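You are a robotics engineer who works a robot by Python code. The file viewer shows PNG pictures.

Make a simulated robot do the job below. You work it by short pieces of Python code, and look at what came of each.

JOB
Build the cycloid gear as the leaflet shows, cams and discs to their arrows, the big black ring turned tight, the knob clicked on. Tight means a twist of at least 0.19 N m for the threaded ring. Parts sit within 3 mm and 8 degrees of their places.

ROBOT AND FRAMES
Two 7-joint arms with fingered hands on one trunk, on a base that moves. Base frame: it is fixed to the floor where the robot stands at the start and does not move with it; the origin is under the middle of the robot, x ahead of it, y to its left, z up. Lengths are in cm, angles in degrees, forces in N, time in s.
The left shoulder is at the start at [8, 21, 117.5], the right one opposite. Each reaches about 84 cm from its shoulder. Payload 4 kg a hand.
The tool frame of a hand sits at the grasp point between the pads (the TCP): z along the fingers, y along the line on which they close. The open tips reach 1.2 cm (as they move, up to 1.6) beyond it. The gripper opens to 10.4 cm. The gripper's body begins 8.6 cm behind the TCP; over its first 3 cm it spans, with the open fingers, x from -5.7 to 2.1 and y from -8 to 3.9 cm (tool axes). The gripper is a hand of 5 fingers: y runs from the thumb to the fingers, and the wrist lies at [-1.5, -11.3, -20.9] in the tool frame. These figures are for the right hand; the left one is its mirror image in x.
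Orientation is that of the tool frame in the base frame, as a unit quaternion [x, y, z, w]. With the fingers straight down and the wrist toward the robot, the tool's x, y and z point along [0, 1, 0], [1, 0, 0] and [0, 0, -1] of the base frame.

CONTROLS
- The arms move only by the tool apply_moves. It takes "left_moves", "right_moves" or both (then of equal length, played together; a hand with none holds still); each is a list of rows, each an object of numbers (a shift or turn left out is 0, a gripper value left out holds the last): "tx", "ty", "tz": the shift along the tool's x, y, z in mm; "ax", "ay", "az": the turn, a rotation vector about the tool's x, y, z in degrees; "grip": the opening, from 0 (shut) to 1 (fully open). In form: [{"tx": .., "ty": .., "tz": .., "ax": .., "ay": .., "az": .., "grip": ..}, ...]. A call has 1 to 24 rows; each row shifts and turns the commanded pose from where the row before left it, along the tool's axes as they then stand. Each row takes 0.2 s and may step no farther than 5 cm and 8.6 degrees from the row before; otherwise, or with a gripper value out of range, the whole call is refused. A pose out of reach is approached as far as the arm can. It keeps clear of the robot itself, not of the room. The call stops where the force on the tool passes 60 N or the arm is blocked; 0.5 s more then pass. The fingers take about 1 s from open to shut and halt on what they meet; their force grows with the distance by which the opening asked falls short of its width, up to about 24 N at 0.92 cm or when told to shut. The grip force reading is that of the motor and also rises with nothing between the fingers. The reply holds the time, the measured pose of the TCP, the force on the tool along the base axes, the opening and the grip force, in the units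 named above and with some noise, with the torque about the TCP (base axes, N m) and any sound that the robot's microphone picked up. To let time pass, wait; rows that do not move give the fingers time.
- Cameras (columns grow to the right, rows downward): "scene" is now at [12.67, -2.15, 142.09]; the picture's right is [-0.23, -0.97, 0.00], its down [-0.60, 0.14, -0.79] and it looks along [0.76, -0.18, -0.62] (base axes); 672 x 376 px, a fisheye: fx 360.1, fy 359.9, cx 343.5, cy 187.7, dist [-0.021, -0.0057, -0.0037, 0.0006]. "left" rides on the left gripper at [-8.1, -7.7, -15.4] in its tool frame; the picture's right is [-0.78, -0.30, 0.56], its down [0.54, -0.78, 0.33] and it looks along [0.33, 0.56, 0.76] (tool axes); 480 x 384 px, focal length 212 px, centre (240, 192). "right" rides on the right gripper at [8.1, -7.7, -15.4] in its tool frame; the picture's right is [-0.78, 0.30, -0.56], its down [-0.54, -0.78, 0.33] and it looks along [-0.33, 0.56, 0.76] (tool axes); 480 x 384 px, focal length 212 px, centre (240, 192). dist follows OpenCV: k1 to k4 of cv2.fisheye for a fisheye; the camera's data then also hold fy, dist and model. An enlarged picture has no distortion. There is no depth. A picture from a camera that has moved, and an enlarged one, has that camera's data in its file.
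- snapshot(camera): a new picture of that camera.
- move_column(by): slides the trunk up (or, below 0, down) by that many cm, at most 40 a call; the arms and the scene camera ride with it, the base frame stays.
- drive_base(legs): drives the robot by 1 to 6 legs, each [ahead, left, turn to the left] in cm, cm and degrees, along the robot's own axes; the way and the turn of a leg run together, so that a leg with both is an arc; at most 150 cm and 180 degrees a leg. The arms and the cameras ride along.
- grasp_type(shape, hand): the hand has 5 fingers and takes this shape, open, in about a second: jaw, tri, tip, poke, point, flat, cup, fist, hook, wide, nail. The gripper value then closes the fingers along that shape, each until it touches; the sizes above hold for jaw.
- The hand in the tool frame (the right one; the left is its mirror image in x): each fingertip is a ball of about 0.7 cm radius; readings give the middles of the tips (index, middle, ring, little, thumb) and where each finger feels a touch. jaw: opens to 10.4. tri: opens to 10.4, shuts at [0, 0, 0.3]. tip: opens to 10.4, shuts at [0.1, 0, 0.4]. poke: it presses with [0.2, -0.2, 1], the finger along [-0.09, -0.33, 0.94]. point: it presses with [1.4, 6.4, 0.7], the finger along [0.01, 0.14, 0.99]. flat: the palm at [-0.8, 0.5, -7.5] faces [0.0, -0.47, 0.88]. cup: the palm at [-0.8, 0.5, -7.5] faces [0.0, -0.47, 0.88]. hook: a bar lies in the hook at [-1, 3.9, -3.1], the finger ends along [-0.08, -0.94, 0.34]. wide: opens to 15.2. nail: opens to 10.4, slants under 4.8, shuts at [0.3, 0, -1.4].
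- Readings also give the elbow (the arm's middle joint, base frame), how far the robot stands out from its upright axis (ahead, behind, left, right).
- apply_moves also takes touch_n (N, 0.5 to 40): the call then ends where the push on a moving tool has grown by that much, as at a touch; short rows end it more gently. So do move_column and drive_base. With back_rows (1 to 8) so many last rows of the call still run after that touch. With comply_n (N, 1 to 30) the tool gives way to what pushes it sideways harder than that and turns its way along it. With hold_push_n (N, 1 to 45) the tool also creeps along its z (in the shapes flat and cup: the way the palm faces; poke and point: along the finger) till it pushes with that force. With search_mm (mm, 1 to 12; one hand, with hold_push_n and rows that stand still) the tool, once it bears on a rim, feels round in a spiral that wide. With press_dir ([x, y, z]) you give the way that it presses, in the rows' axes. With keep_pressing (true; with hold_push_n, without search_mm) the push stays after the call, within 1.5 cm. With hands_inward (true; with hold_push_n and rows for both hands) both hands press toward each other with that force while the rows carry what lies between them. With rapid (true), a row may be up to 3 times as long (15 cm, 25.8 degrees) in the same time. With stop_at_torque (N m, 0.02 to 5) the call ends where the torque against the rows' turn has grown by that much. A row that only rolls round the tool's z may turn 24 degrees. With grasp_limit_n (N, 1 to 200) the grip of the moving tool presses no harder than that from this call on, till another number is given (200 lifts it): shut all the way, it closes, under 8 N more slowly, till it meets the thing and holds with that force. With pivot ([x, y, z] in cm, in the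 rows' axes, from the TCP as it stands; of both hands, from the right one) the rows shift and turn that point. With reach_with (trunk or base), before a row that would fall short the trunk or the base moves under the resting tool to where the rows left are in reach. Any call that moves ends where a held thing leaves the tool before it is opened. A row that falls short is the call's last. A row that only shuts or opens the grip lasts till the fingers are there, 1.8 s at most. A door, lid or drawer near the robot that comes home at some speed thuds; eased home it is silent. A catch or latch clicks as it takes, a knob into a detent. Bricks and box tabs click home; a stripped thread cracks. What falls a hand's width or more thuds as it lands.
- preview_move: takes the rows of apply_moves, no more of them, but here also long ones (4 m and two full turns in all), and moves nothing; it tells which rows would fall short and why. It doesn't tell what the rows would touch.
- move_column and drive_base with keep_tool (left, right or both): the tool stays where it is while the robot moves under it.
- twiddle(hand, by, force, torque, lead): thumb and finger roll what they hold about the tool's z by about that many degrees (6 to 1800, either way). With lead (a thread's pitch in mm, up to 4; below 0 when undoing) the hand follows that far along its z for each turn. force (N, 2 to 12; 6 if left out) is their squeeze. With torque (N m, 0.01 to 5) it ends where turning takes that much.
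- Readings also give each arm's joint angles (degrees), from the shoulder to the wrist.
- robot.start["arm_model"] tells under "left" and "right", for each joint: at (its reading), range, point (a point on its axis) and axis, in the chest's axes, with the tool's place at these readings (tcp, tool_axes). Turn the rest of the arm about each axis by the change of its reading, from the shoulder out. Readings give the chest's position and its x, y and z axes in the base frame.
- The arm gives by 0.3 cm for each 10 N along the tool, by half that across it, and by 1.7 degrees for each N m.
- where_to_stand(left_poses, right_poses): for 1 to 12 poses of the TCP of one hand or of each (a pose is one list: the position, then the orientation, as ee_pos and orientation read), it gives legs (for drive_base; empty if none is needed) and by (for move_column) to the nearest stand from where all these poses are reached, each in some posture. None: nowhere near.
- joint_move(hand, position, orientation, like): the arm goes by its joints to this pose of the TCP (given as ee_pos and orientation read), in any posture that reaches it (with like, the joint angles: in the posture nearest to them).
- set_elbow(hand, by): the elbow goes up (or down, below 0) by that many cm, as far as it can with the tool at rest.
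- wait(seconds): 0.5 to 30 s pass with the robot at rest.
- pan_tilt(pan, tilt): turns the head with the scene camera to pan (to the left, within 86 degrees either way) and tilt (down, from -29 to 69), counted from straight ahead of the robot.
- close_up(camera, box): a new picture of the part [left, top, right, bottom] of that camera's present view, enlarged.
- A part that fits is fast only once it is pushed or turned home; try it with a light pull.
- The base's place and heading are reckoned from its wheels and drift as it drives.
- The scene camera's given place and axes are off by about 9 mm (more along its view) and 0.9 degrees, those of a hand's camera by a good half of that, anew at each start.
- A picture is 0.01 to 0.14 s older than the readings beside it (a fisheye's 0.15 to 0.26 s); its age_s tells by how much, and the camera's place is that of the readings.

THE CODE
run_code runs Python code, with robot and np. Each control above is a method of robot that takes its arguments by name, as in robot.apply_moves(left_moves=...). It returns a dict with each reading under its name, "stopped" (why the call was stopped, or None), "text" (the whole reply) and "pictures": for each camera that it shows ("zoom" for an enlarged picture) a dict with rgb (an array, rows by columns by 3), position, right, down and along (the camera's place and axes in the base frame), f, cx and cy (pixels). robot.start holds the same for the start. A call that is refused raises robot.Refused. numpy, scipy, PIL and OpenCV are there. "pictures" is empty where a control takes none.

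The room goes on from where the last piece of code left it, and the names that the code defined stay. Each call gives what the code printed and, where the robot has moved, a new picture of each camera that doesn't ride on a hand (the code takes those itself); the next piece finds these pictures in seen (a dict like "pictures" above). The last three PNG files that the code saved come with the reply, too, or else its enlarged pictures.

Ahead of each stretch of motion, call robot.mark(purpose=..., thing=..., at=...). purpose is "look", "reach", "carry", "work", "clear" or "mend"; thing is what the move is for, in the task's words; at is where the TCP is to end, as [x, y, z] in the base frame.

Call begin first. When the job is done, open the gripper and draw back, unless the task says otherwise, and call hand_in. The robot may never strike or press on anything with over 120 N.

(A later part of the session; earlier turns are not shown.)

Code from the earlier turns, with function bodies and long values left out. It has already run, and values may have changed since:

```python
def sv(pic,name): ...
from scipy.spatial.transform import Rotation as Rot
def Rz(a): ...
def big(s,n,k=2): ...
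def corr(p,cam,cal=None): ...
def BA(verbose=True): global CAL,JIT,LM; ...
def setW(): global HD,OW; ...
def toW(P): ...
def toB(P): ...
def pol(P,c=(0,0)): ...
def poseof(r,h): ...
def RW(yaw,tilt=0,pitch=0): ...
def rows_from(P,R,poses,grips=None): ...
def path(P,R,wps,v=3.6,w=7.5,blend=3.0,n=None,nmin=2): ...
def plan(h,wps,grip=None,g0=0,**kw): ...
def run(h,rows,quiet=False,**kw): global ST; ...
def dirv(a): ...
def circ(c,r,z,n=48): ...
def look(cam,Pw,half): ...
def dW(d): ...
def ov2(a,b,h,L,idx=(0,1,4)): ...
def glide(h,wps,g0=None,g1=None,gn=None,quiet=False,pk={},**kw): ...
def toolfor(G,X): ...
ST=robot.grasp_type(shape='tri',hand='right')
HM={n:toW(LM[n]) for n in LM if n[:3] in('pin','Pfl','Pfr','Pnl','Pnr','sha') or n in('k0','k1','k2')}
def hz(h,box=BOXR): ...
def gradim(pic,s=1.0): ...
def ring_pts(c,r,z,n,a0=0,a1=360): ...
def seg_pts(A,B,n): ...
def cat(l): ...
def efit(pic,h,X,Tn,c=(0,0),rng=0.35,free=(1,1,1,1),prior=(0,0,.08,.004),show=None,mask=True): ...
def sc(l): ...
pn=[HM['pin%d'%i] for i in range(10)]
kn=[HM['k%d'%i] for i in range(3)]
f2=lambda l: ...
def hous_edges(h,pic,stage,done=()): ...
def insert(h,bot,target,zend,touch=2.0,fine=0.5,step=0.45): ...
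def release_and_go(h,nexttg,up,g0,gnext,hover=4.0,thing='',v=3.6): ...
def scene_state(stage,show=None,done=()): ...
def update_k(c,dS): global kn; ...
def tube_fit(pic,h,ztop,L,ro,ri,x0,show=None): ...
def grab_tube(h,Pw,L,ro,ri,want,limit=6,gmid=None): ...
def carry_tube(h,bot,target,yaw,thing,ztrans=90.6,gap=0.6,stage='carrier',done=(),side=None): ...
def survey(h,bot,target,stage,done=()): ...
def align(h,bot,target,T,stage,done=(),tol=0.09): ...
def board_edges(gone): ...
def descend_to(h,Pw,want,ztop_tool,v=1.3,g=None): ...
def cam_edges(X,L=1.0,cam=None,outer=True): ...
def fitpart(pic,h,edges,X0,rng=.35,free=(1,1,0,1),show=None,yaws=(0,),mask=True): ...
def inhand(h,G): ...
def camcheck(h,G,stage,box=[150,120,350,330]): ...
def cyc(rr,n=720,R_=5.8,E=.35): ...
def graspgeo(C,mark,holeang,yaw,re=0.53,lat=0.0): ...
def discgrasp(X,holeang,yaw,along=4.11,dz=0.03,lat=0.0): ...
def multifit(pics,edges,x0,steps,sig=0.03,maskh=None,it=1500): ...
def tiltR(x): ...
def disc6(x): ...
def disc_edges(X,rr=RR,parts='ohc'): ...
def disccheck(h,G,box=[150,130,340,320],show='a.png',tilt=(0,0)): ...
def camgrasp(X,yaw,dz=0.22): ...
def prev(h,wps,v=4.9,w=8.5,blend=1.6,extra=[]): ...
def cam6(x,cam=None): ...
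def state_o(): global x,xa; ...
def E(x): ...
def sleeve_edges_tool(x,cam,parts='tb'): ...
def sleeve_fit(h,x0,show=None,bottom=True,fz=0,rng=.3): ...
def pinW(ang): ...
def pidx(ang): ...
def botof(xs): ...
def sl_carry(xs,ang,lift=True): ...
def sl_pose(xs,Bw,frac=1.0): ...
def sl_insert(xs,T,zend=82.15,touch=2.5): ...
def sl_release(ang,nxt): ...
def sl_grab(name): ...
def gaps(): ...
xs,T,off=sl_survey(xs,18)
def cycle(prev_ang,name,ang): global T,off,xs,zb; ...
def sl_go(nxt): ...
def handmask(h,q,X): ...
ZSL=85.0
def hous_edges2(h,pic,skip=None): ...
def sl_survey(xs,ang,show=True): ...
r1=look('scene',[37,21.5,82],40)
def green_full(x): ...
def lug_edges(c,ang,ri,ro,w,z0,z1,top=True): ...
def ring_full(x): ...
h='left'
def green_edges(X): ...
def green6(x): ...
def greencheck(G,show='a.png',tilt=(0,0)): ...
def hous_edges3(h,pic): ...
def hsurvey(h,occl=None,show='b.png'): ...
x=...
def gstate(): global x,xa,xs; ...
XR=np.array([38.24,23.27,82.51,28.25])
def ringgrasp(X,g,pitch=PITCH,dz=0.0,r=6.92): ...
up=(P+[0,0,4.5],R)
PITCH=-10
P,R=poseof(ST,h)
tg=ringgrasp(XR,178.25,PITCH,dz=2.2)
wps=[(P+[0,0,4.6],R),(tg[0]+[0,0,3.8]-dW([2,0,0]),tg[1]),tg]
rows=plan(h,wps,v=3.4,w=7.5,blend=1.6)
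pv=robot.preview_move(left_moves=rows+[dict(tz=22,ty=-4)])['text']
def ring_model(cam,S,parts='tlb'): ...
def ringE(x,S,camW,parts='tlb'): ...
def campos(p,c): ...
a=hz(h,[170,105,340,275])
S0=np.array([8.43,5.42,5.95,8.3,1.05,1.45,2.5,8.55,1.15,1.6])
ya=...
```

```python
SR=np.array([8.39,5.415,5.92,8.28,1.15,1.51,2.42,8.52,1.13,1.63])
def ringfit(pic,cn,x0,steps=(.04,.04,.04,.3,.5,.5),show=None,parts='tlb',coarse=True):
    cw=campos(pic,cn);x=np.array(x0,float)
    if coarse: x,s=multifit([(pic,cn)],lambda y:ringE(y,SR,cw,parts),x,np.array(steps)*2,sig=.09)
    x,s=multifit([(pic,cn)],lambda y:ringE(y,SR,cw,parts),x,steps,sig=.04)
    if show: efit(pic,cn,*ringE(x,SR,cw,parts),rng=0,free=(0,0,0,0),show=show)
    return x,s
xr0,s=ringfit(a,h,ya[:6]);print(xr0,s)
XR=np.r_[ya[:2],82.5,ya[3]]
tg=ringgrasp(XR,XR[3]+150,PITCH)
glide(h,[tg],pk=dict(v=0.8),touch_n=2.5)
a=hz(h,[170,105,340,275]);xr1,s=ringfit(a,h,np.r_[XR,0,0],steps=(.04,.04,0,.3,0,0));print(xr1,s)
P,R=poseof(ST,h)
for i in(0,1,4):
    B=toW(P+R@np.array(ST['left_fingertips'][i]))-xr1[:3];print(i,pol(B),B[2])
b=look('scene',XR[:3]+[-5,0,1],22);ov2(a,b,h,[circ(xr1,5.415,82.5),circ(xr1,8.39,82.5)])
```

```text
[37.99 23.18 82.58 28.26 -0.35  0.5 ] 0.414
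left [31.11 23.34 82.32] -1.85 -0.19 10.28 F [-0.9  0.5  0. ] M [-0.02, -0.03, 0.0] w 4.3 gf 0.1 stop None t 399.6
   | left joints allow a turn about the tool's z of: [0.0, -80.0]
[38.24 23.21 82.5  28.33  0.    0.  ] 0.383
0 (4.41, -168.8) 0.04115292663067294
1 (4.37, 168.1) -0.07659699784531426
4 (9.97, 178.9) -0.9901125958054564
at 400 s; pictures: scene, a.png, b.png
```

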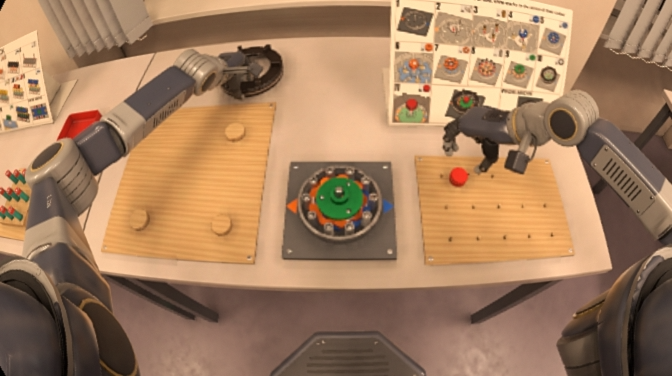

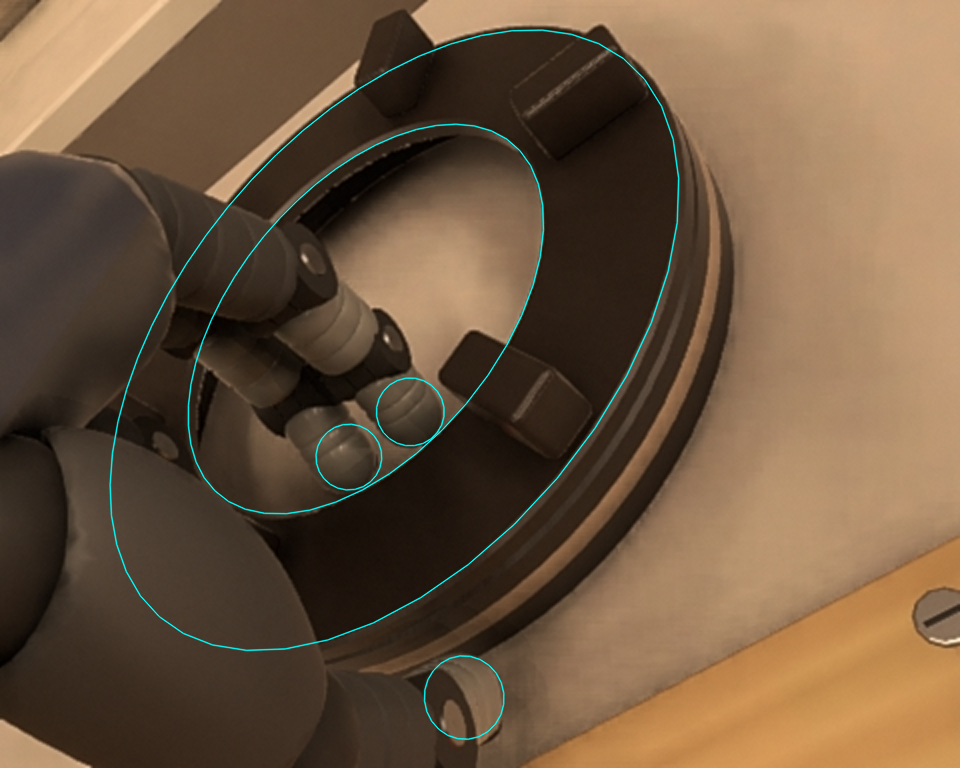

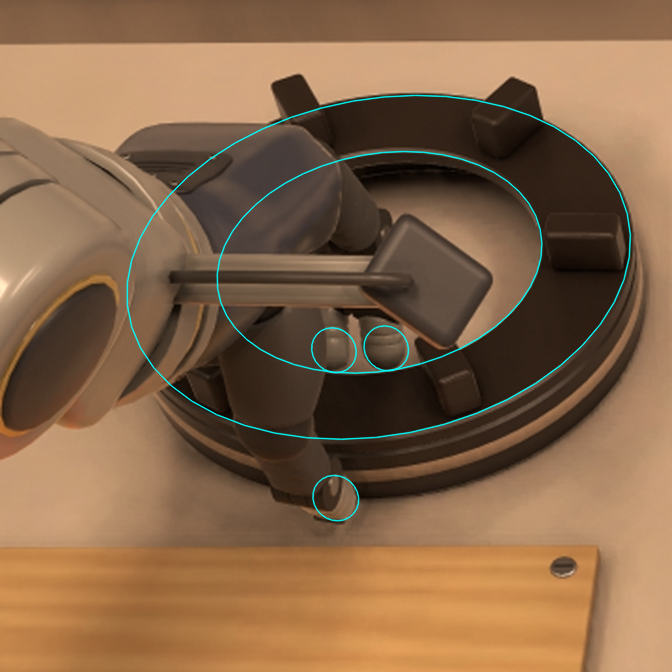

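```python
F0=np.array(robot.wait(seconds=0.5)['left_mean force']) if False else None
P,R=poseof(ST,h);d=dW(0.2*dirv(-2))+[0,0,-0.27]
rows=rows_from(P,R,[(P+d,R)],[0.38])+[dict(grip=0.18)]
run(h,rows,grasp_limit_n=7.5);print(ST['left_fingertips'])
run(h,[dict(grip=0.17),dict()],grasp_limit_n=18);print(ST['left_fingertips'])
a=hz(h,[170,105,340,275]);xr1,s=ringfit(a,h,np.r_[xr1[:4],0,0],show='a.png');print(xr1,s)
P,R=poseof(ST,h)
for i in(0,1,4):
    B=toW(P+R@np.array(ST['left_fingertips'][i]))-xr1[:3];print(i,pol(B),B[2])
b=look('scene',XR[:3]+[-2,0,1],42);print(ringfit(b,'scene',xr1,steps=(.04,.04,0,.3,.5,.5),show='b.png'))
```

```text
left [31.14 23.42 81.91] -1.85 -0.19 10.28 F [ 0.3 -1.3 -0.5] M [0.01, 0.04, -0.02] w 3.23 gf 7.8 stop None t 400.9
   | left_touch: [[-0.89, 1.8, 0.25], [0.96, 1.84, 0.19], -, -, [0.05, -1.48, 0.29]]
   | left joints allow a turn about the tool's z of: [0.0, -80.0]
[[-0.85, 2.3, 0.42], [0.9, 2.22, 0.29], [2.49, -0.66, -6.0], [3.63, -0.79, -6.59], [-0.01, -2.07, 0.15]]
left [31.14 23.42 81.87] -1.84 -0.31 10.06 F [-0.4  0.1 -0.1] M [0.05, 0.18, -0.05] w 2.8 gf 17.6 stop None t 401.8
   | left_mean force: [-0.13, 0.09, -0.09]
   | left_touch: [[-1.0, 1.82, 0.14], [0.88, 1.8, 0.07], -, -, [-0.12, -1.53, 0.27]]
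   | right_mean force: [0.15, -0.18, 0.2]
   | left joints allow a turn about the tool's z of: [0.0, -80.0]
[[-0.86, 2.25, 0.42], [0.82, 2.15, 0.46], [2.57, -0.59, -6.4], [3.74, -0.69, -7.0], [0.02, -1.91, 0.18]]
[38.24 23.27 82.5  28.34 -0.23  0.18] 0.395
0 (4.9, -170.9) -0.6491203930890492
1 (4.96, 169.5) -0.7150315158078939
4 (8.95, 178.5) -1.1439638136505579
(array([38.51, 23.19, 82.5 , 28.35, -0.1 , -0.24]), np.float64(0.288))
at 402 s; pictures: scene, a.png, b.png
```

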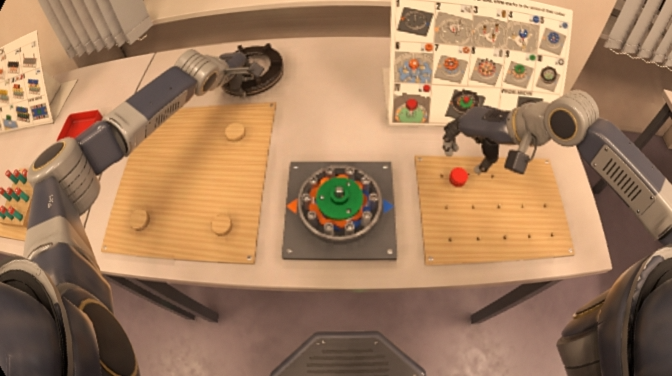

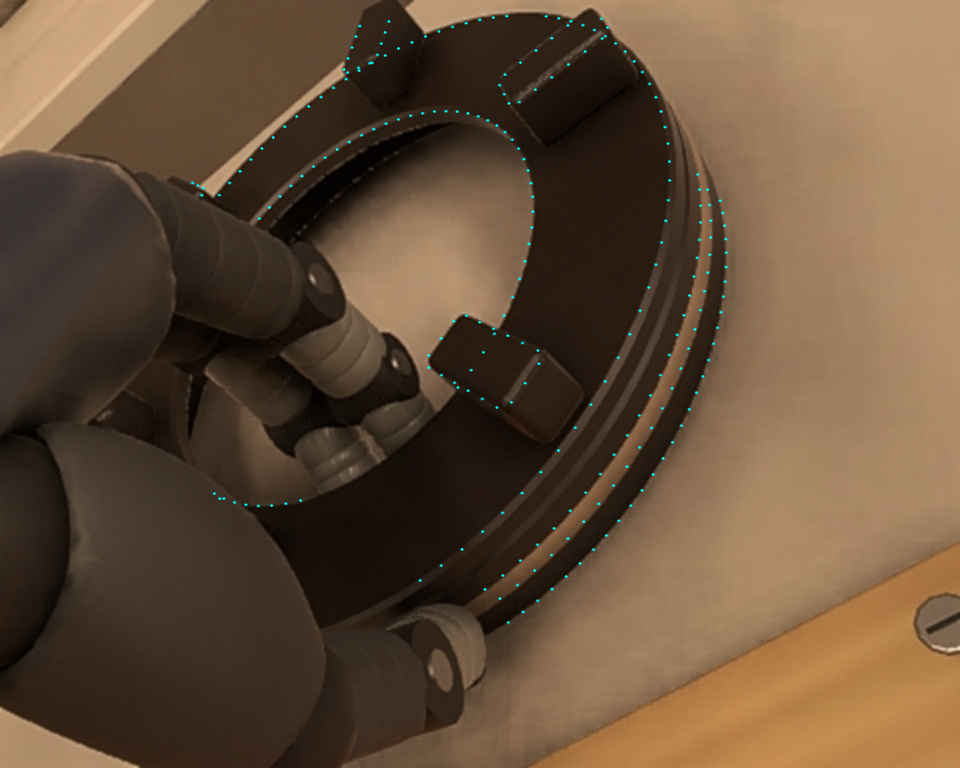

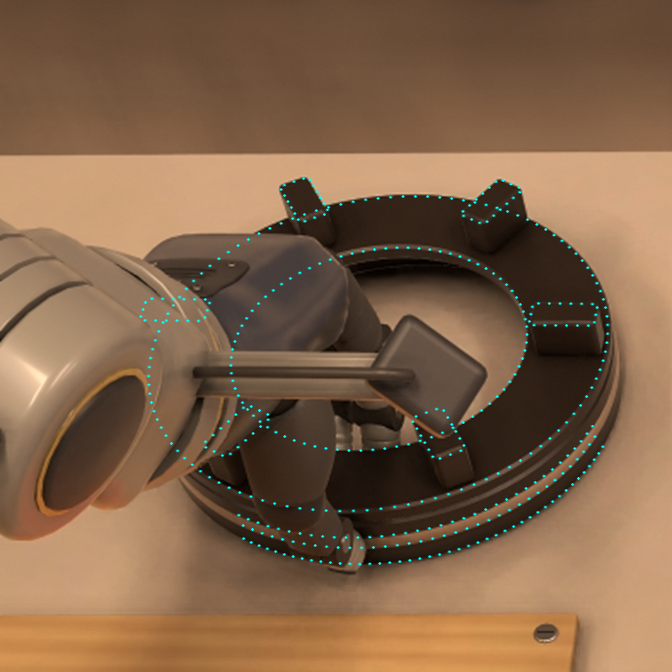

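```python
def grab6(h,x):
    P,R=poseof(ST,h);return (toB(x[:3])-P)@R,R.T@Rz(HD)@tiltR(x)@Rz(x[3])
def inhand6(h,G):
    P,R=poseof(ST,h);Rp=Rz(HD).T@R@G[1];n=Rp[:,2];k=np.cross([0,0,1],n);k=k/max(1e-9,np.linalg.norm(k))*np.degrees(np.arccos(min(1,n[2])))
    Ry=Rot.from_rotvec(np.radians(k)).as_matrix().T@Rp;return np.r_[toW(P+R@G[0]),np.degrees(np.arctan2(Ry[1,0],Ry[0,0])),k[:2]]
Gr=grab6(h,np.r_[xr1[:4],0,0]);Pt,Rt=toolfor(Gr,[0,0,86.2,-60])
robot.mark(purpose='carry',thing='black ring',at=list(Pt))
P,R=poseof(ST,h);glide(h,[(P+[0,0,1.8],R)],pk=dict(v=0.7));print(ST['left_fingertips'])
a=hz(h,[170,100,340,275]);x0=inhand6(h,Gr);xr1,s=ringfit(a,h,x0,show='a.png');print(x0,xr1,s)
b=look('scene',XR[:3]+[-2,0,2],42);print(ringfit(b,'scene',xr1,steps=(.04,.04,0,.3,.5,.5),show='b.png'))
```

```text
left [31.23 23.42 83.68] -1.84 -0.31 10.06 F [-0.2 -0.8 -2.2] M [0.05, 0.1, 0.02] w 2.77 gf 17.6 stop None t 403.1
   | left_touch: [[-0.95, 1.78, 0.24], [0.86, 1.84, 0.1], -, -, [-0.13, -1.52, 0.26]]
   | left joints allow a turn about the tool's z of: [0.0, -80.0]
[[-0.86, 2.25, 0.42], [0.82, 2.15, 0.46], [2.49, -0.45, -6.51], [3.68, -0.54, -7.01], [-0.04, -1.91, 0.2]]
[38.32 23.27 84.31 28.34  0.   -0.  ] [38.3  23.25 84.3  28.16  0.02  0.39] 0.393
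(array([38.34, 23.04, 84.3 , 28.61,  0.22,  0.39]), np.float64(0.277))
at 403 s; pictures: scene, a.png, b.png
```

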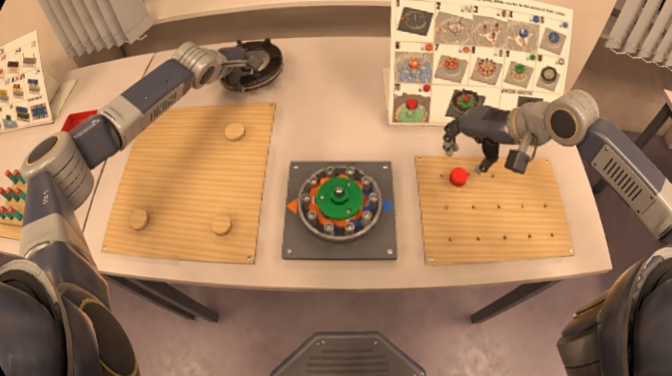

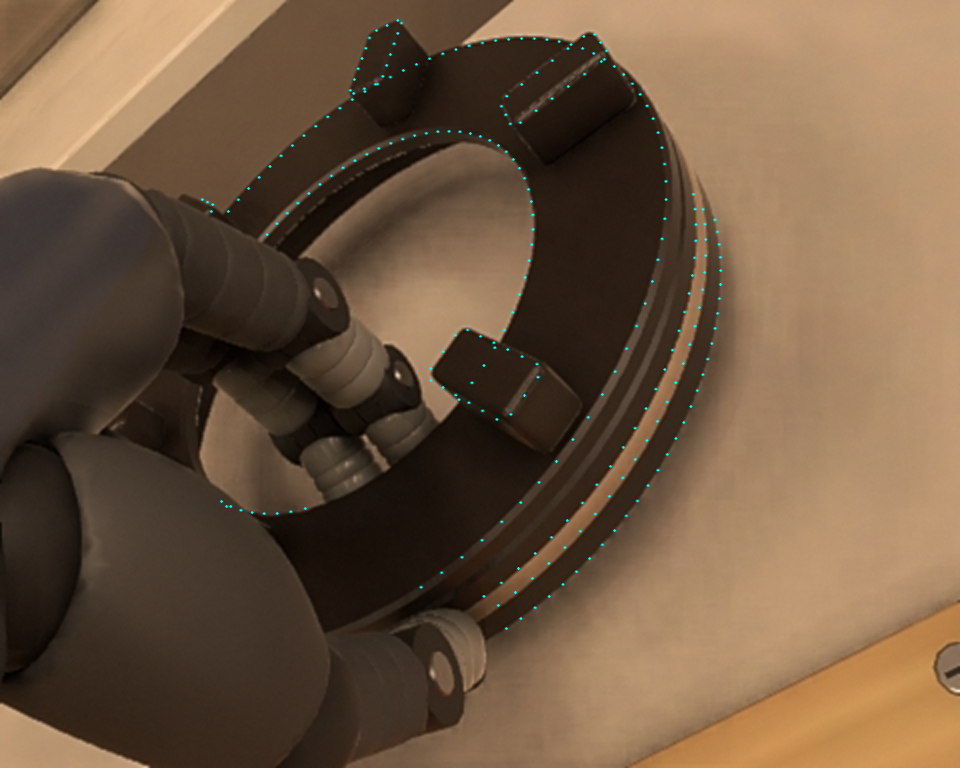

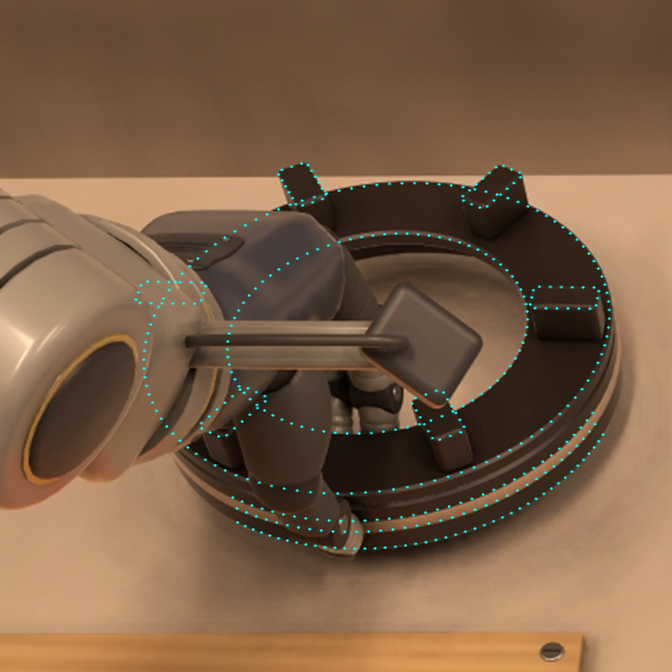

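```python
Gr=grab6(h,xr1)
def ringpath(G,wpsX,**pk):
    P,R=poseof(ST,h);C,Rc=P+R@G[0],R@G[1]
    ps=path(C,Rc,[(toB(X[:3]),Rz(HD+X[3])) for X in wpsX],**pk)
    return rows_from(P,R,[(c_-Rp@G[1].T@G[0],Rp@G[1].T) for c_,Rp in ps])
rows=ringpath(Gr,[[31,19,91.0,18],[3,1.8,91.6,-57],[0,0,90.8,-60],[0,0,88.0,-60]],v=2.7,w=6,blend=2.5)
pv=robot.preview_move(left_moves=rows[:24])['text'];print(len(rows),pv)
```

```text
21 every row is in reach
left fingertips at the last pose, as now bent (base frame): [[82.9, 0.4, 87.3], [84.6, 0.0, 87.3], [87.3, 3.3, 93.6], [88.5, 3.0, 94.1], [84.9, 4.2, 86.7]]
at 403 s; pictures: scene
```

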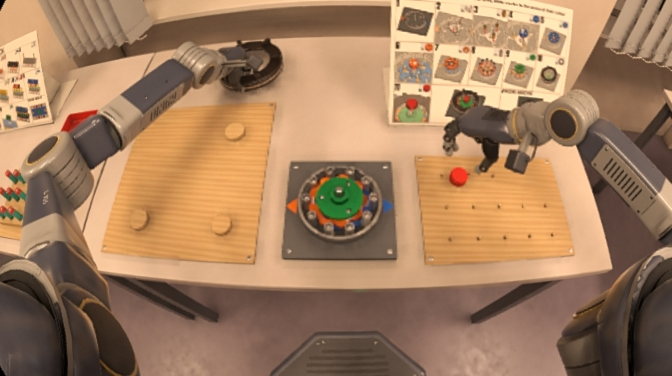

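```python
run(h,rows)
def inner_edges():
    l=[]
    for p_ in kn: l+=[ring_pts(p_,.24,p_[2],10)]
    hs=.52;cs=[(hs,hs),(hs,-hs),(-hs,-hs),(-hs,hs)];l+=[seg_pts([*cs[i],87.66],[*cs[(i+1)%4],87.66],8) for i in range(4)]
    l+=[ring_pts((-0.09,0),4.08,85.08,70),ring_pts((-0.09,0),1.51,86.47,36)]
    return cat(l)
def visible_through(X_,T_,cam,xr):
    t=(xr[2]-.2-X_[:,2])/(cam[2]-X_[:,2]);Y=X_+t[:,None]*(cam-X_);r=np.linalg.norm(Y[:,:2]-xr[:2],axis=1);ok=(r<5.1)|(t<0);return X_[ok],T_[ok]
def rstate():
    global xr1,x,xs
    a=hz(h,[170,100,340,275]);x0=inhand6(h,Gr);xr1,s=ringfit(a,h,x0,show='a.png');print('ring',x0,xr1,s)
    x,s_,n_=efit(a,h,*visible_through(*inner_edges(),campos(a,h),xr1),rng=.35,free=(1,1,0,0),show='b.png');print('dH',x,s_,n_,'rel',xr1[:2]-x[:2])
    c=robot.close_up(camera='scene',box=[280,145,402,265])['pictures']['zoom']
    xs,s=ringfit(c,'scene',xr1-np.r_[x[:2],0,0,0,0],steps=(.04,.04,0,.3,.5,.5),show='c.png')
    dS,s_,n_=efit(c,'scene',*visible_through(*inner_edges(),campos(c,'scene'),xs),rng=.2,free=(1,1,0,0));print('scene',xs,s,dS,s_,'rel',xs[:2]-dS[:2])
rstate()
```

```text
left [-0.18  7.27 87.42] -90.28 -0.34 10.35 F [ 0.3 -0.4 -3.1] M [0.16, -0.02, 0.01] w 2.64 gf 17.5 stop None t 407.7
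   | left_touch: [[-1.02, 1.84, -0.05], [0.88, 1.78, -0.07], -, -, [-0.08, -1.38, 0.38]]
   | left joints allow a turn about the tool's z of: [150.0, -30.0]
ring [ -0.16   0.2   88.08 -60.29   0.1    0.02] [ -0.08   0.17  88.01 -59.16   0.17  -0.22] 0.268
dH [0.16 0.11 0.   0.  ] 0.407 57 rel [-0.25  0.06]
scene [ -0.05  -0.04  88.01 -58.81  -6.33  -2.11] 0.208 [-0.06 -0.03 -0.   -0.  ] 0.384 rel [ 0.   -0.01]
at 408 s; pictures: scene, a.png, b.png, c.png
```

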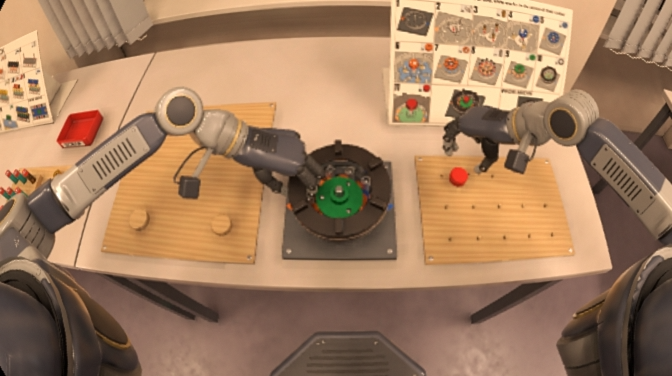

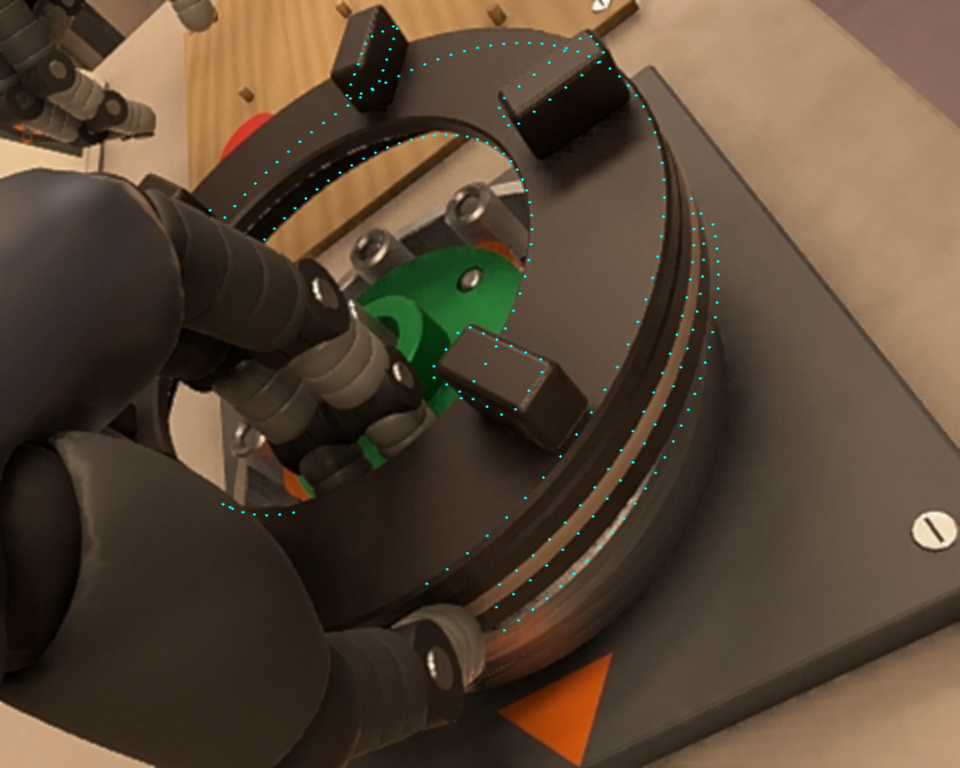

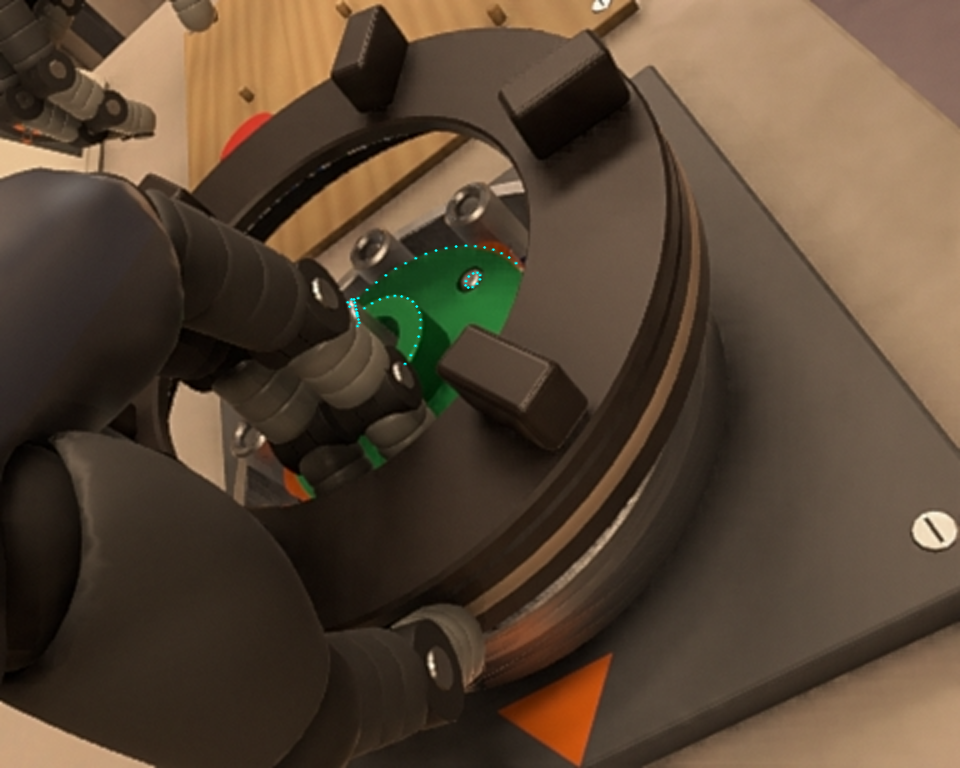

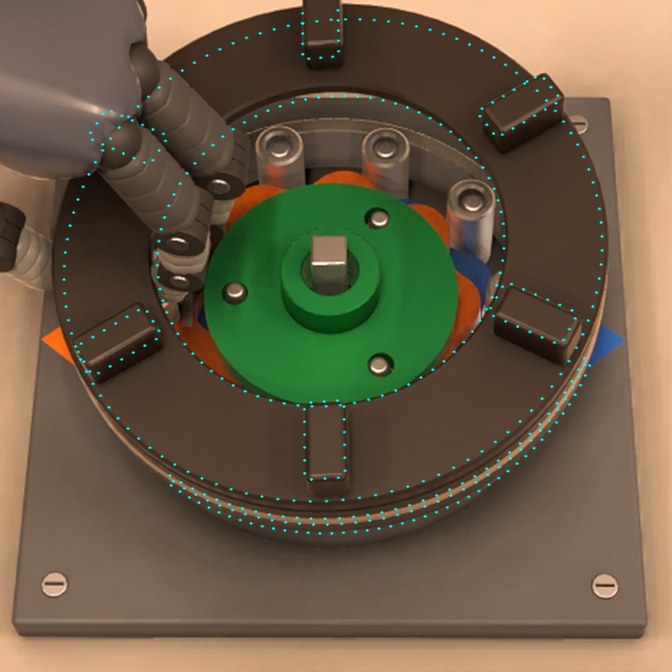

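```python
a=hz(h,[150,90,340,275]);c=robot.close_up(camera='scene',box=[275,135,407,265])['pictures']['zoom']
def ringsearch(pic,cn,x0,tl,steps=(.04,.04,.05,.3,.5,.5)):
    P,R=poseof(ST,h);piv=toW(P);res=[]
    for tx_,ty_ in tl:
        Rt=tiltR([0,0,0,0,tx_,ty_]);x=np.r_[piv+Rt@(x0[:3]-piv),x0[3],x0[4]+tx_,x0[5]+ty_];res.append(ringfit(pic,cn,x,steps))
    res.sort(key=lambda r:-r[1]);return res
x0=inhand6(h,Gr)
ra=ringsearch(a,h,x0,[(-3,0),(-5,0),(-7,0),(-5,-2)]);print(ra[:2])
rs=ringsearch(c,'scene',x0,[(-3,0),(-5,0),(-7,0),(-5,-2)]);print(rs[:2])
ringfit(a,h,ra[0][0],show='a.png',coarse=False);ringfit(c,'scene',rs[0][0],show='c.png',coarse=False)
```

```text
[(array([ -0.12,   0.11,  88.54, -58.65,  -3.81,  -3.14]), np.float64(0.385)), (array([ -0.12,   0.11,  88.54, -58.64,  -3.82,  -3.14]), np.float64(0.385))]
[(array([ -0.41,  -0.02,  89.07, -58.76,  -3.34,  -3.43]), np.float64(0.268)), (array([  0.06,   0.09,  88.3 , -59.24,  -3.39,  -6.03]), np.float64(0.23))]
at 408 s; pictures: a.png, c.png
```

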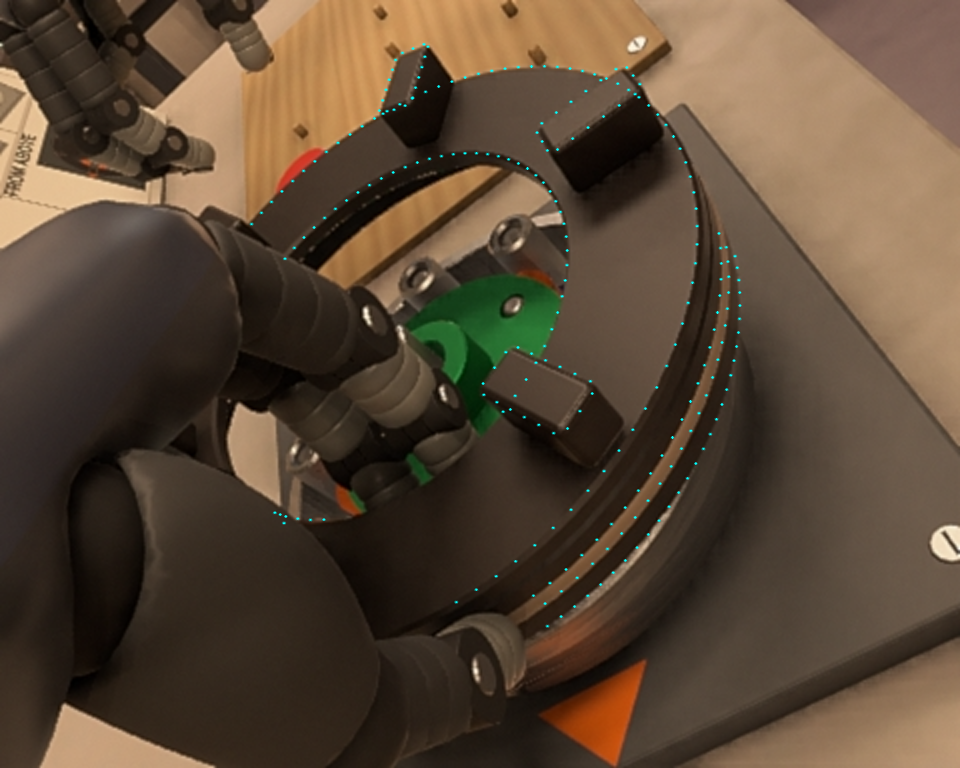

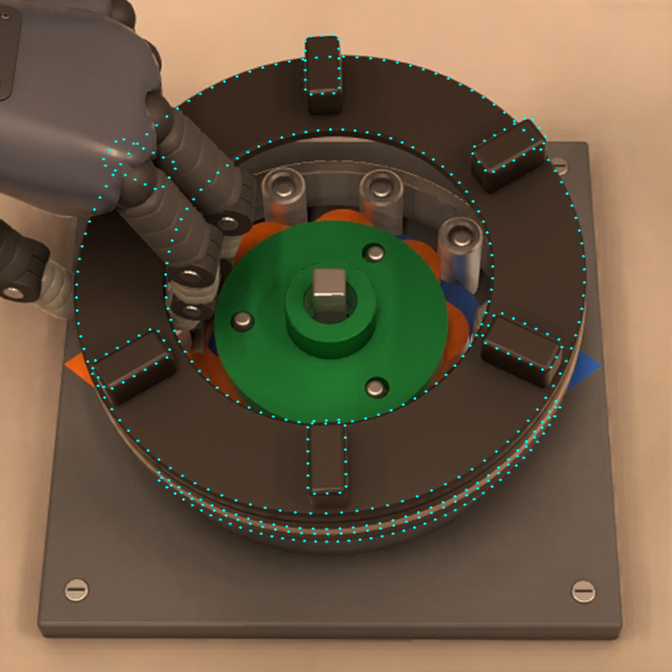

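```python
print({k:np.round(v,2).tolist() for k,v in HM.items() if not k.startswith('pin')},[k for k in LM if k[:2] not in('sf','sn','pi','bu')])
xr1=ra[0][0];Gr=grab6(h,xr1);P,R=poseof(ST,h)
tg=toolfor(Gr,[0.1,0.1,87.0,-60]);ps=path(P,R,[tg],v=0.7,w=2.0)
run(h,rows_from(P,R,ps),touch_n=3,grasp_limit_n=14);print(ST['left_fingertips'])
a=hz(h,[150,90,340,275]);c=robot.close_up(camera='scene',box=[275,135,407,265])['pictures']['zoom']
x0=inhand6(h,Gr);ra=ringsearch(a,h,x0,[(0,0),(-2,-1),(2,0),(0,-2)]);print(x0,ra[:2]);xr1=ra[0][0]
ringfit(a,h,xr1,show='a.png',coarse=False);xs,s=ringfit(c,'scene',xr1-[.1,.1,0,0,0,0],steps=(.04,.04,0,.3,.5,.5),show='c.png');print(xs,s)
```

```text
{'Pfl': [8.74, 8.73, 81.47], 'Pfr': [8.73, -8.65, 81.47], 'Pnl': [-8.66, 8.74, 81.47], 'Pnr': [-8.7, -8.7, 81.47], 'k0': [-0.02, 3.12, 85.1], 'k1': [-2.76, -1.51, 85.1], 'k2': [2.73, -1.58, 85.1], 'shaft': [-0.04, -0.01, 87.66]} ['Lfl', 'Lfr', 'Lnl', 'Lnr', 'Pfl', 'Pfr', 'Pnl', 'Pnr', 'Rfl', 'Rfr', 'Rnl', 'Rnr', 'bdot', 'bm0', 'bm1', 'bm2', 'cp0', 'cp1', 'cp2', 'gh0', 'gh1', 'gh2', 'ghub', 'k0', 'k1', 'k2', 'n0', 'n1', 'n2', 'ne1b', 'ne2a', 'ne2b', 'nh', 'odot', 'om0', 'om1', 'om2', 'shaft', 'tip0', 'tip1', 'tip10', 'tip11', 'tip12', 'tip13', 'tip14', 'tip15', 'tip2', 'tip3', 'tip4', 'tip5', 'tip6', 'tip7', 'tip8', 'tip9']
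left [ 0.14  7.14 86.34] -91.25 -3.22 6.49 F [-0.9 -0.6 -3.1] M [0.19, -0.03, -0.01] w 2.69 gf 13.5 stop None t 409.0
   | left_touch: [[-1.01, 1.93, 0.03], [0.87, 1.88, -0.23], -, -, [-0.09, -1.5, 0.26]]
   | left joints allow a turn about the tool's z of: [140.0, -190.0]
[[-0.93, 2.22, 0.39], [0.93, 1.91, 0.27], [2.49, -0.45, -6.51], [3.68, -0.54, -7.01], [-0.01, -1.92, 0.25]]
[  0.07  -0.08  86.97 -60.05   0.05  -0.28] [(array([ -0.04,  -0.07,  87.11, -60.52,  -0.84,  -4.16]), np.float64(0.373)), (array([ -0.04,  -0.07,  87.11, -60.52,  -0.84,  -4.16]), np.float64(0.373))]
[ -0.08  -0.02  87.11 -60.5   -0.65  -5.8 ] 0.277
at 409 s; pictures: scene, a.png, c.png
```

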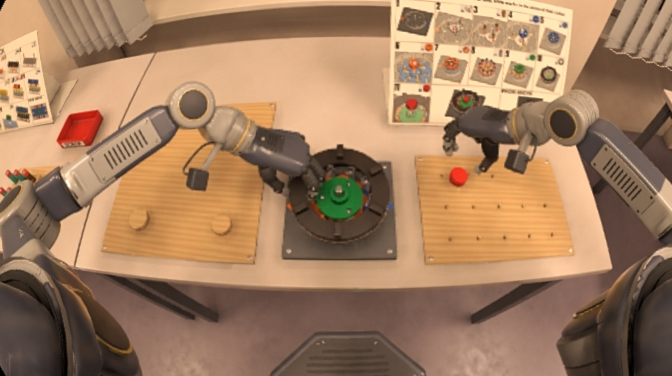

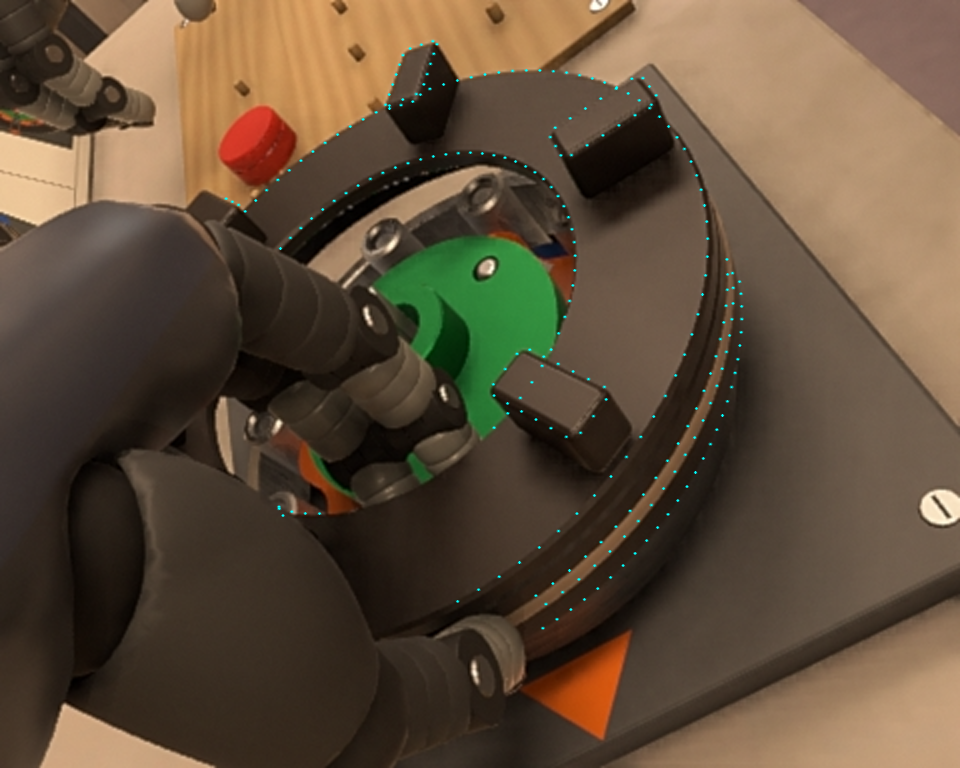

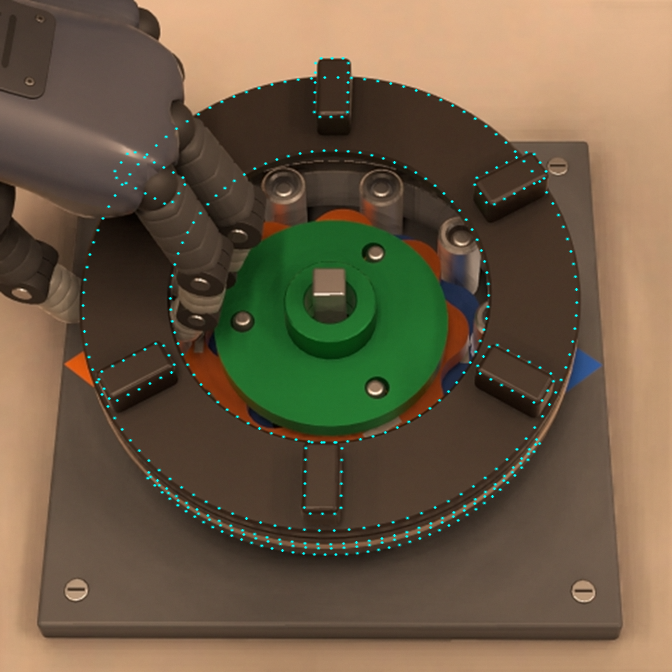

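```python
def reg(pic,cn,xr,show=None):
    l=[visible_through(*inner_edges(),campos(pic,cn),xr)]
    sl_=cat([ring_pts(p_,.315,84.8,12) for p_ in pn]+[ring_pts(p_,.7,ZSL,14) for p_ in pn]);l.append(visible_through(*sl_,campos(pic,cn),xr))
    for k in(['Pnl'] if cn!='scene' else ['Pnl','Pnr','Pfr']): l.append(ring_pts(HM[k],.45,HM[k][2],24))
    return efit(pic,cn,*cat(l),rng=.3,free=(1,1,1,0),prior=(0,0,.5,0),show=show)
def jointring(a,c,x0):
    dH,s1,n1=reg(a,h,x0);dS,s2,n2=reg(c,'scene',x0)
    ca,cc=campos(a,h),campos(c,'scene');qa=dict(a);qa['position']=a['position']-dW(dH[:3]);qc=dict(c);qc['position']=c['position']-dW(dS[:3])
    y=np.array(x0,float)-np.r_[dH[:3],0,0,0]
    y,s=multifit([(qa,h),(qc,'scene')],lambda y:ringE(y,SR,ca,'tl'),y,[.05,.05,.06,.3,.6,.6],sig=.07)
    y,s=multifit([(qa,h),(qc,'scene')],lambda y:ringE(y,SR,ca,'tl'),y,[.03,.03,.04,.2,.4,.4],sig=.04)
    print('dH',dH,s1,n1,'dS',dS,s2,n2,'ring in housing',y,s);return y,dH
reg(a,h,xr1,'a.png');reg(c,'scene',xr1,'c.png')
yr,dH=jointring(a,c,xr1)
```

```text
dH [0.01 0.04 0.01 0.  ] 0.368 127 dS [ 0.01 -0.04 -0.03 -0.  ] 0.329 315 ring in housing [ -0.08   0.    87.23 -60.56  -0.3   -4.71] 0.298
at 409 s; pictures: a.png, c.png
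```

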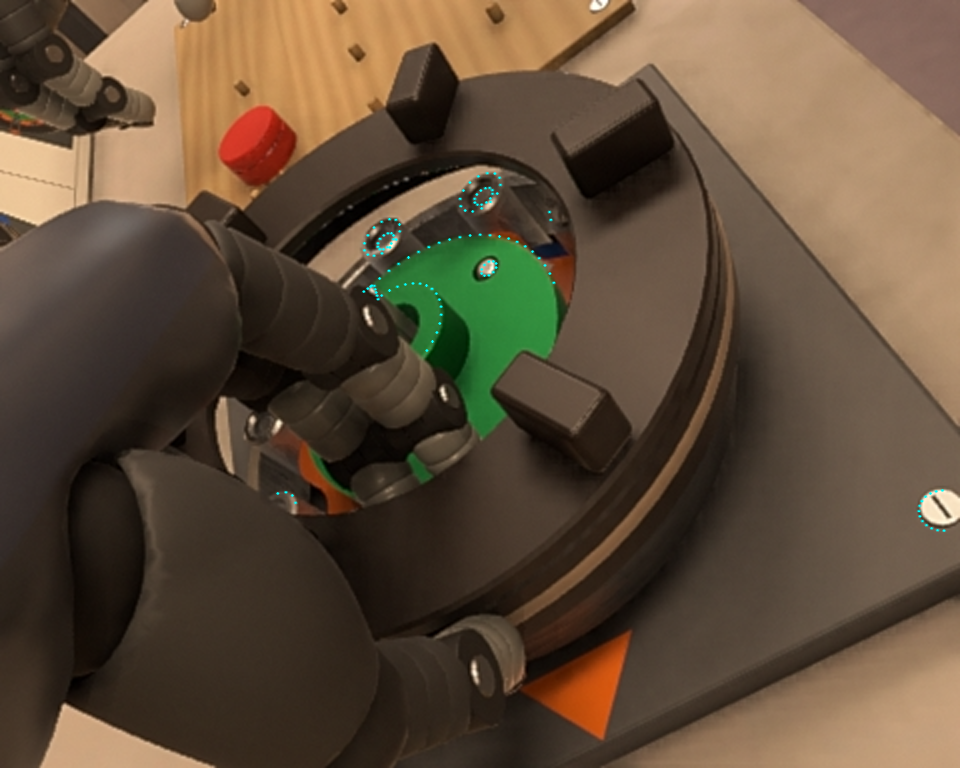

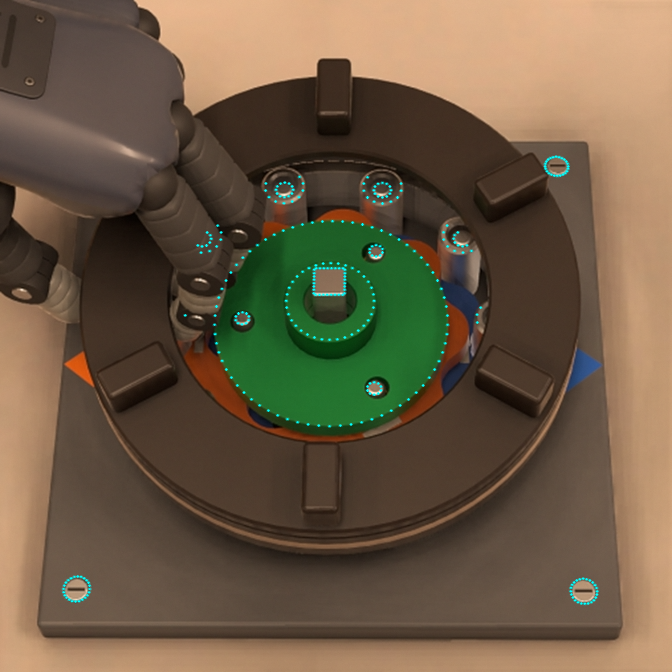

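```python
xr1=yr+np.r_[dH[:3],0,0,0];Gr=grab6(h,xr1);P,R=poseof(ST,h)
def toolfor6(G,x):
    Rp=Rz(HD)@tiltR(x)@Rz(x[3]);R=Rp@G[1].T;return toB(x[:3])-R@G[0],R
ps=[toolfor6(Gr,[dH[0]+u,dH[1],z,-60.5,0,ty]) for u,z,ty in((-.05,87.1,-3.2),(-.02,86.9,-1.2),(0,86.7,0.2),(0,86.55,0.6))]
run(h,rows_from(P,R,ps),touch_n=3);print(ST['left_fingertips'])
def rstate():
    global a,c,yr,dH,xr1
    a=hz(h,[150,90,340,275]);c=robot.close_up(camera='scene',box=[275,135,407,265])['pictures']['zoom']
    x0=inhand6(h,Gr);ra=ringsearch(a,h,x0,[(0,0),(-2,-1),(2,0),(0,-2.5),(0,2.5)]);print(x0,ra[0]);xr1=ra[0][0]
    yr,dH=jointring(a,c,xr1)
    efit(a,h,*ringE(xr1,SR,campos(a,h)),rng=0,free=(0,0,0,0),show='a.png');efit(c,'scene',*ringE(yr,SR,campos(c,'scene')),rng=0,free=(0,0,0,0),show='c.png')
rstate()
```

```text
left [ 0.19  7.04 85.9 ] -90.65 -8.47 6.28 F [-0.1 -1.6 -1. ] M [0.11, -0.04, 0.01] w 2.7 gf 14.3 stop stopped in row 4 (left hand): the force on the tool changed by as much as was asked; the commanded pose now lies on the row's line, as far along as the tool got t 410.6
   | left_touch: [[-0.96, 1.86, 0.0], [0.8, 1.71, 0.2], -, -, [-0.06, -1.35, 0.27]]
   | left joints allow a turn about the tool's z of: [140.0, -190.0]
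   | stopped in row 4 (left hand): the force on the tool changed by as much as was asked; the commanded pose now lies on the row's line, as far along as the tool got
[[-0.93, 2.22, 0.39], [0.93, 1.91, 0.27], [2.49, -0.45, -6.51], [3.68, -0.54, -7.01], [-0.01, -1.92, 0.25]]
[  0.06  -0.06  86.78 -60.55  -0.     0.53] (array([  0.14,  -0.22,  86.65, -59.92,  -0.92,   0.73]), np.float64(0.368))
dH [-0.02 -0.05  0.01  0.  ] 0.394 137 dS [-0.01 -0.03 -0.01 -0.  ] 0.325 312 ring in housing [  0.14  -0.11  86.73 -59.96  -0.61   0.4 ] 0.303
at 411 s; pictures: scene, a.png, c.png
```

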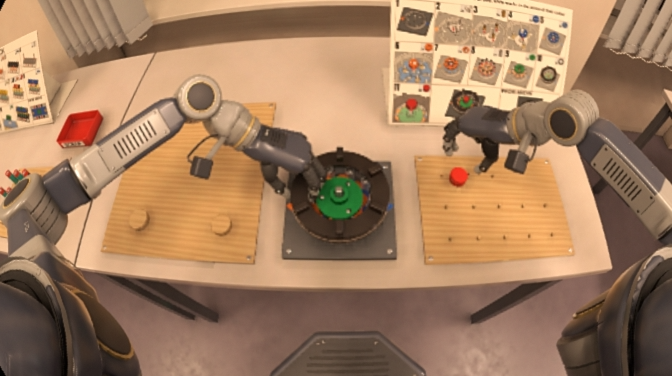

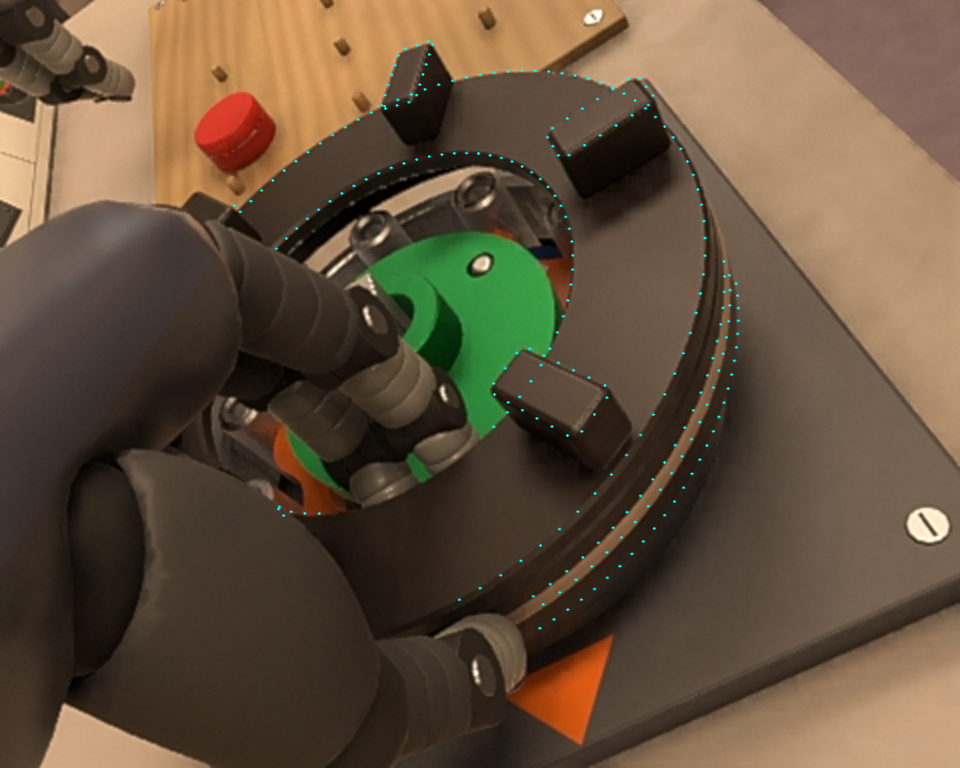

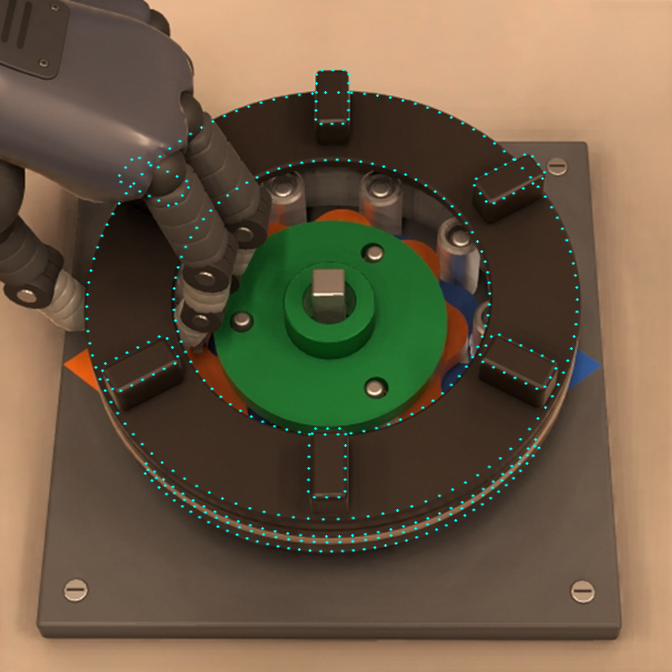

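```python
Gr=grab6(h,xr1);P,R=poseof(ST,h);d=dW([-0.14,0.13,0])
run(h,rows_from(P,R,[(P+d+[0,0,-z],R) for z in(0.0,0.1,0.22,0.34,0.46,0.58,0.58,0.58)]),touch_n=4);print(ST['left_fingertips'])
rstate()
```

```text
left [ 0.11  7.24 85.89] -90.4 -8.31 6.7 F [ 0.3 -1.2  0.4] M [0.15, -0.08, 0.01] w 2.75 gf 13.6 stop stopped in row 4 (left hand): the force on the tool changed by as much as was asked; the commanded pose now lies on the row's line, as far along as the tool got t 411.8
   | left_touch: [[-0.96, 1.94, -0.07], [0.76, 1.74, 0.35], -, -, [-0.13, -1.31, 0.29]]
   | left joints allow a turn about the tool's z of: [140.0, -190.0]
   | stopped in row 4 (left hand): the force on the tool changed by as much as was asked; the commanded pose now lies on the row's line, as far along as the tool got
[[-0.84, 2.13, 0.43], [0.93, 1.91, 0.27], [2.49, -0.45, -6.51], [3.68, -0.54, -7.01], [-0.02, -1.78, 0.18]]
[  0.1   -0.01  86.7  -59.66  -1.35   0.57] (array([  0.16,  -0.04,  86.71, -59.34,  -1.3 ,   1.7 ]), np.float64(0.371))
dH [ 0.03  0.01 -0.05  0.  ] 0.385 140 dS [-0.02 -0.02 -0.01  0.  ] 0.333 310 ring in housing [  0.13   0.08  86.93 -59.33  -0.77   0.97] 0.298
at 412 s; pictures: scene, a.png, c.png
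```

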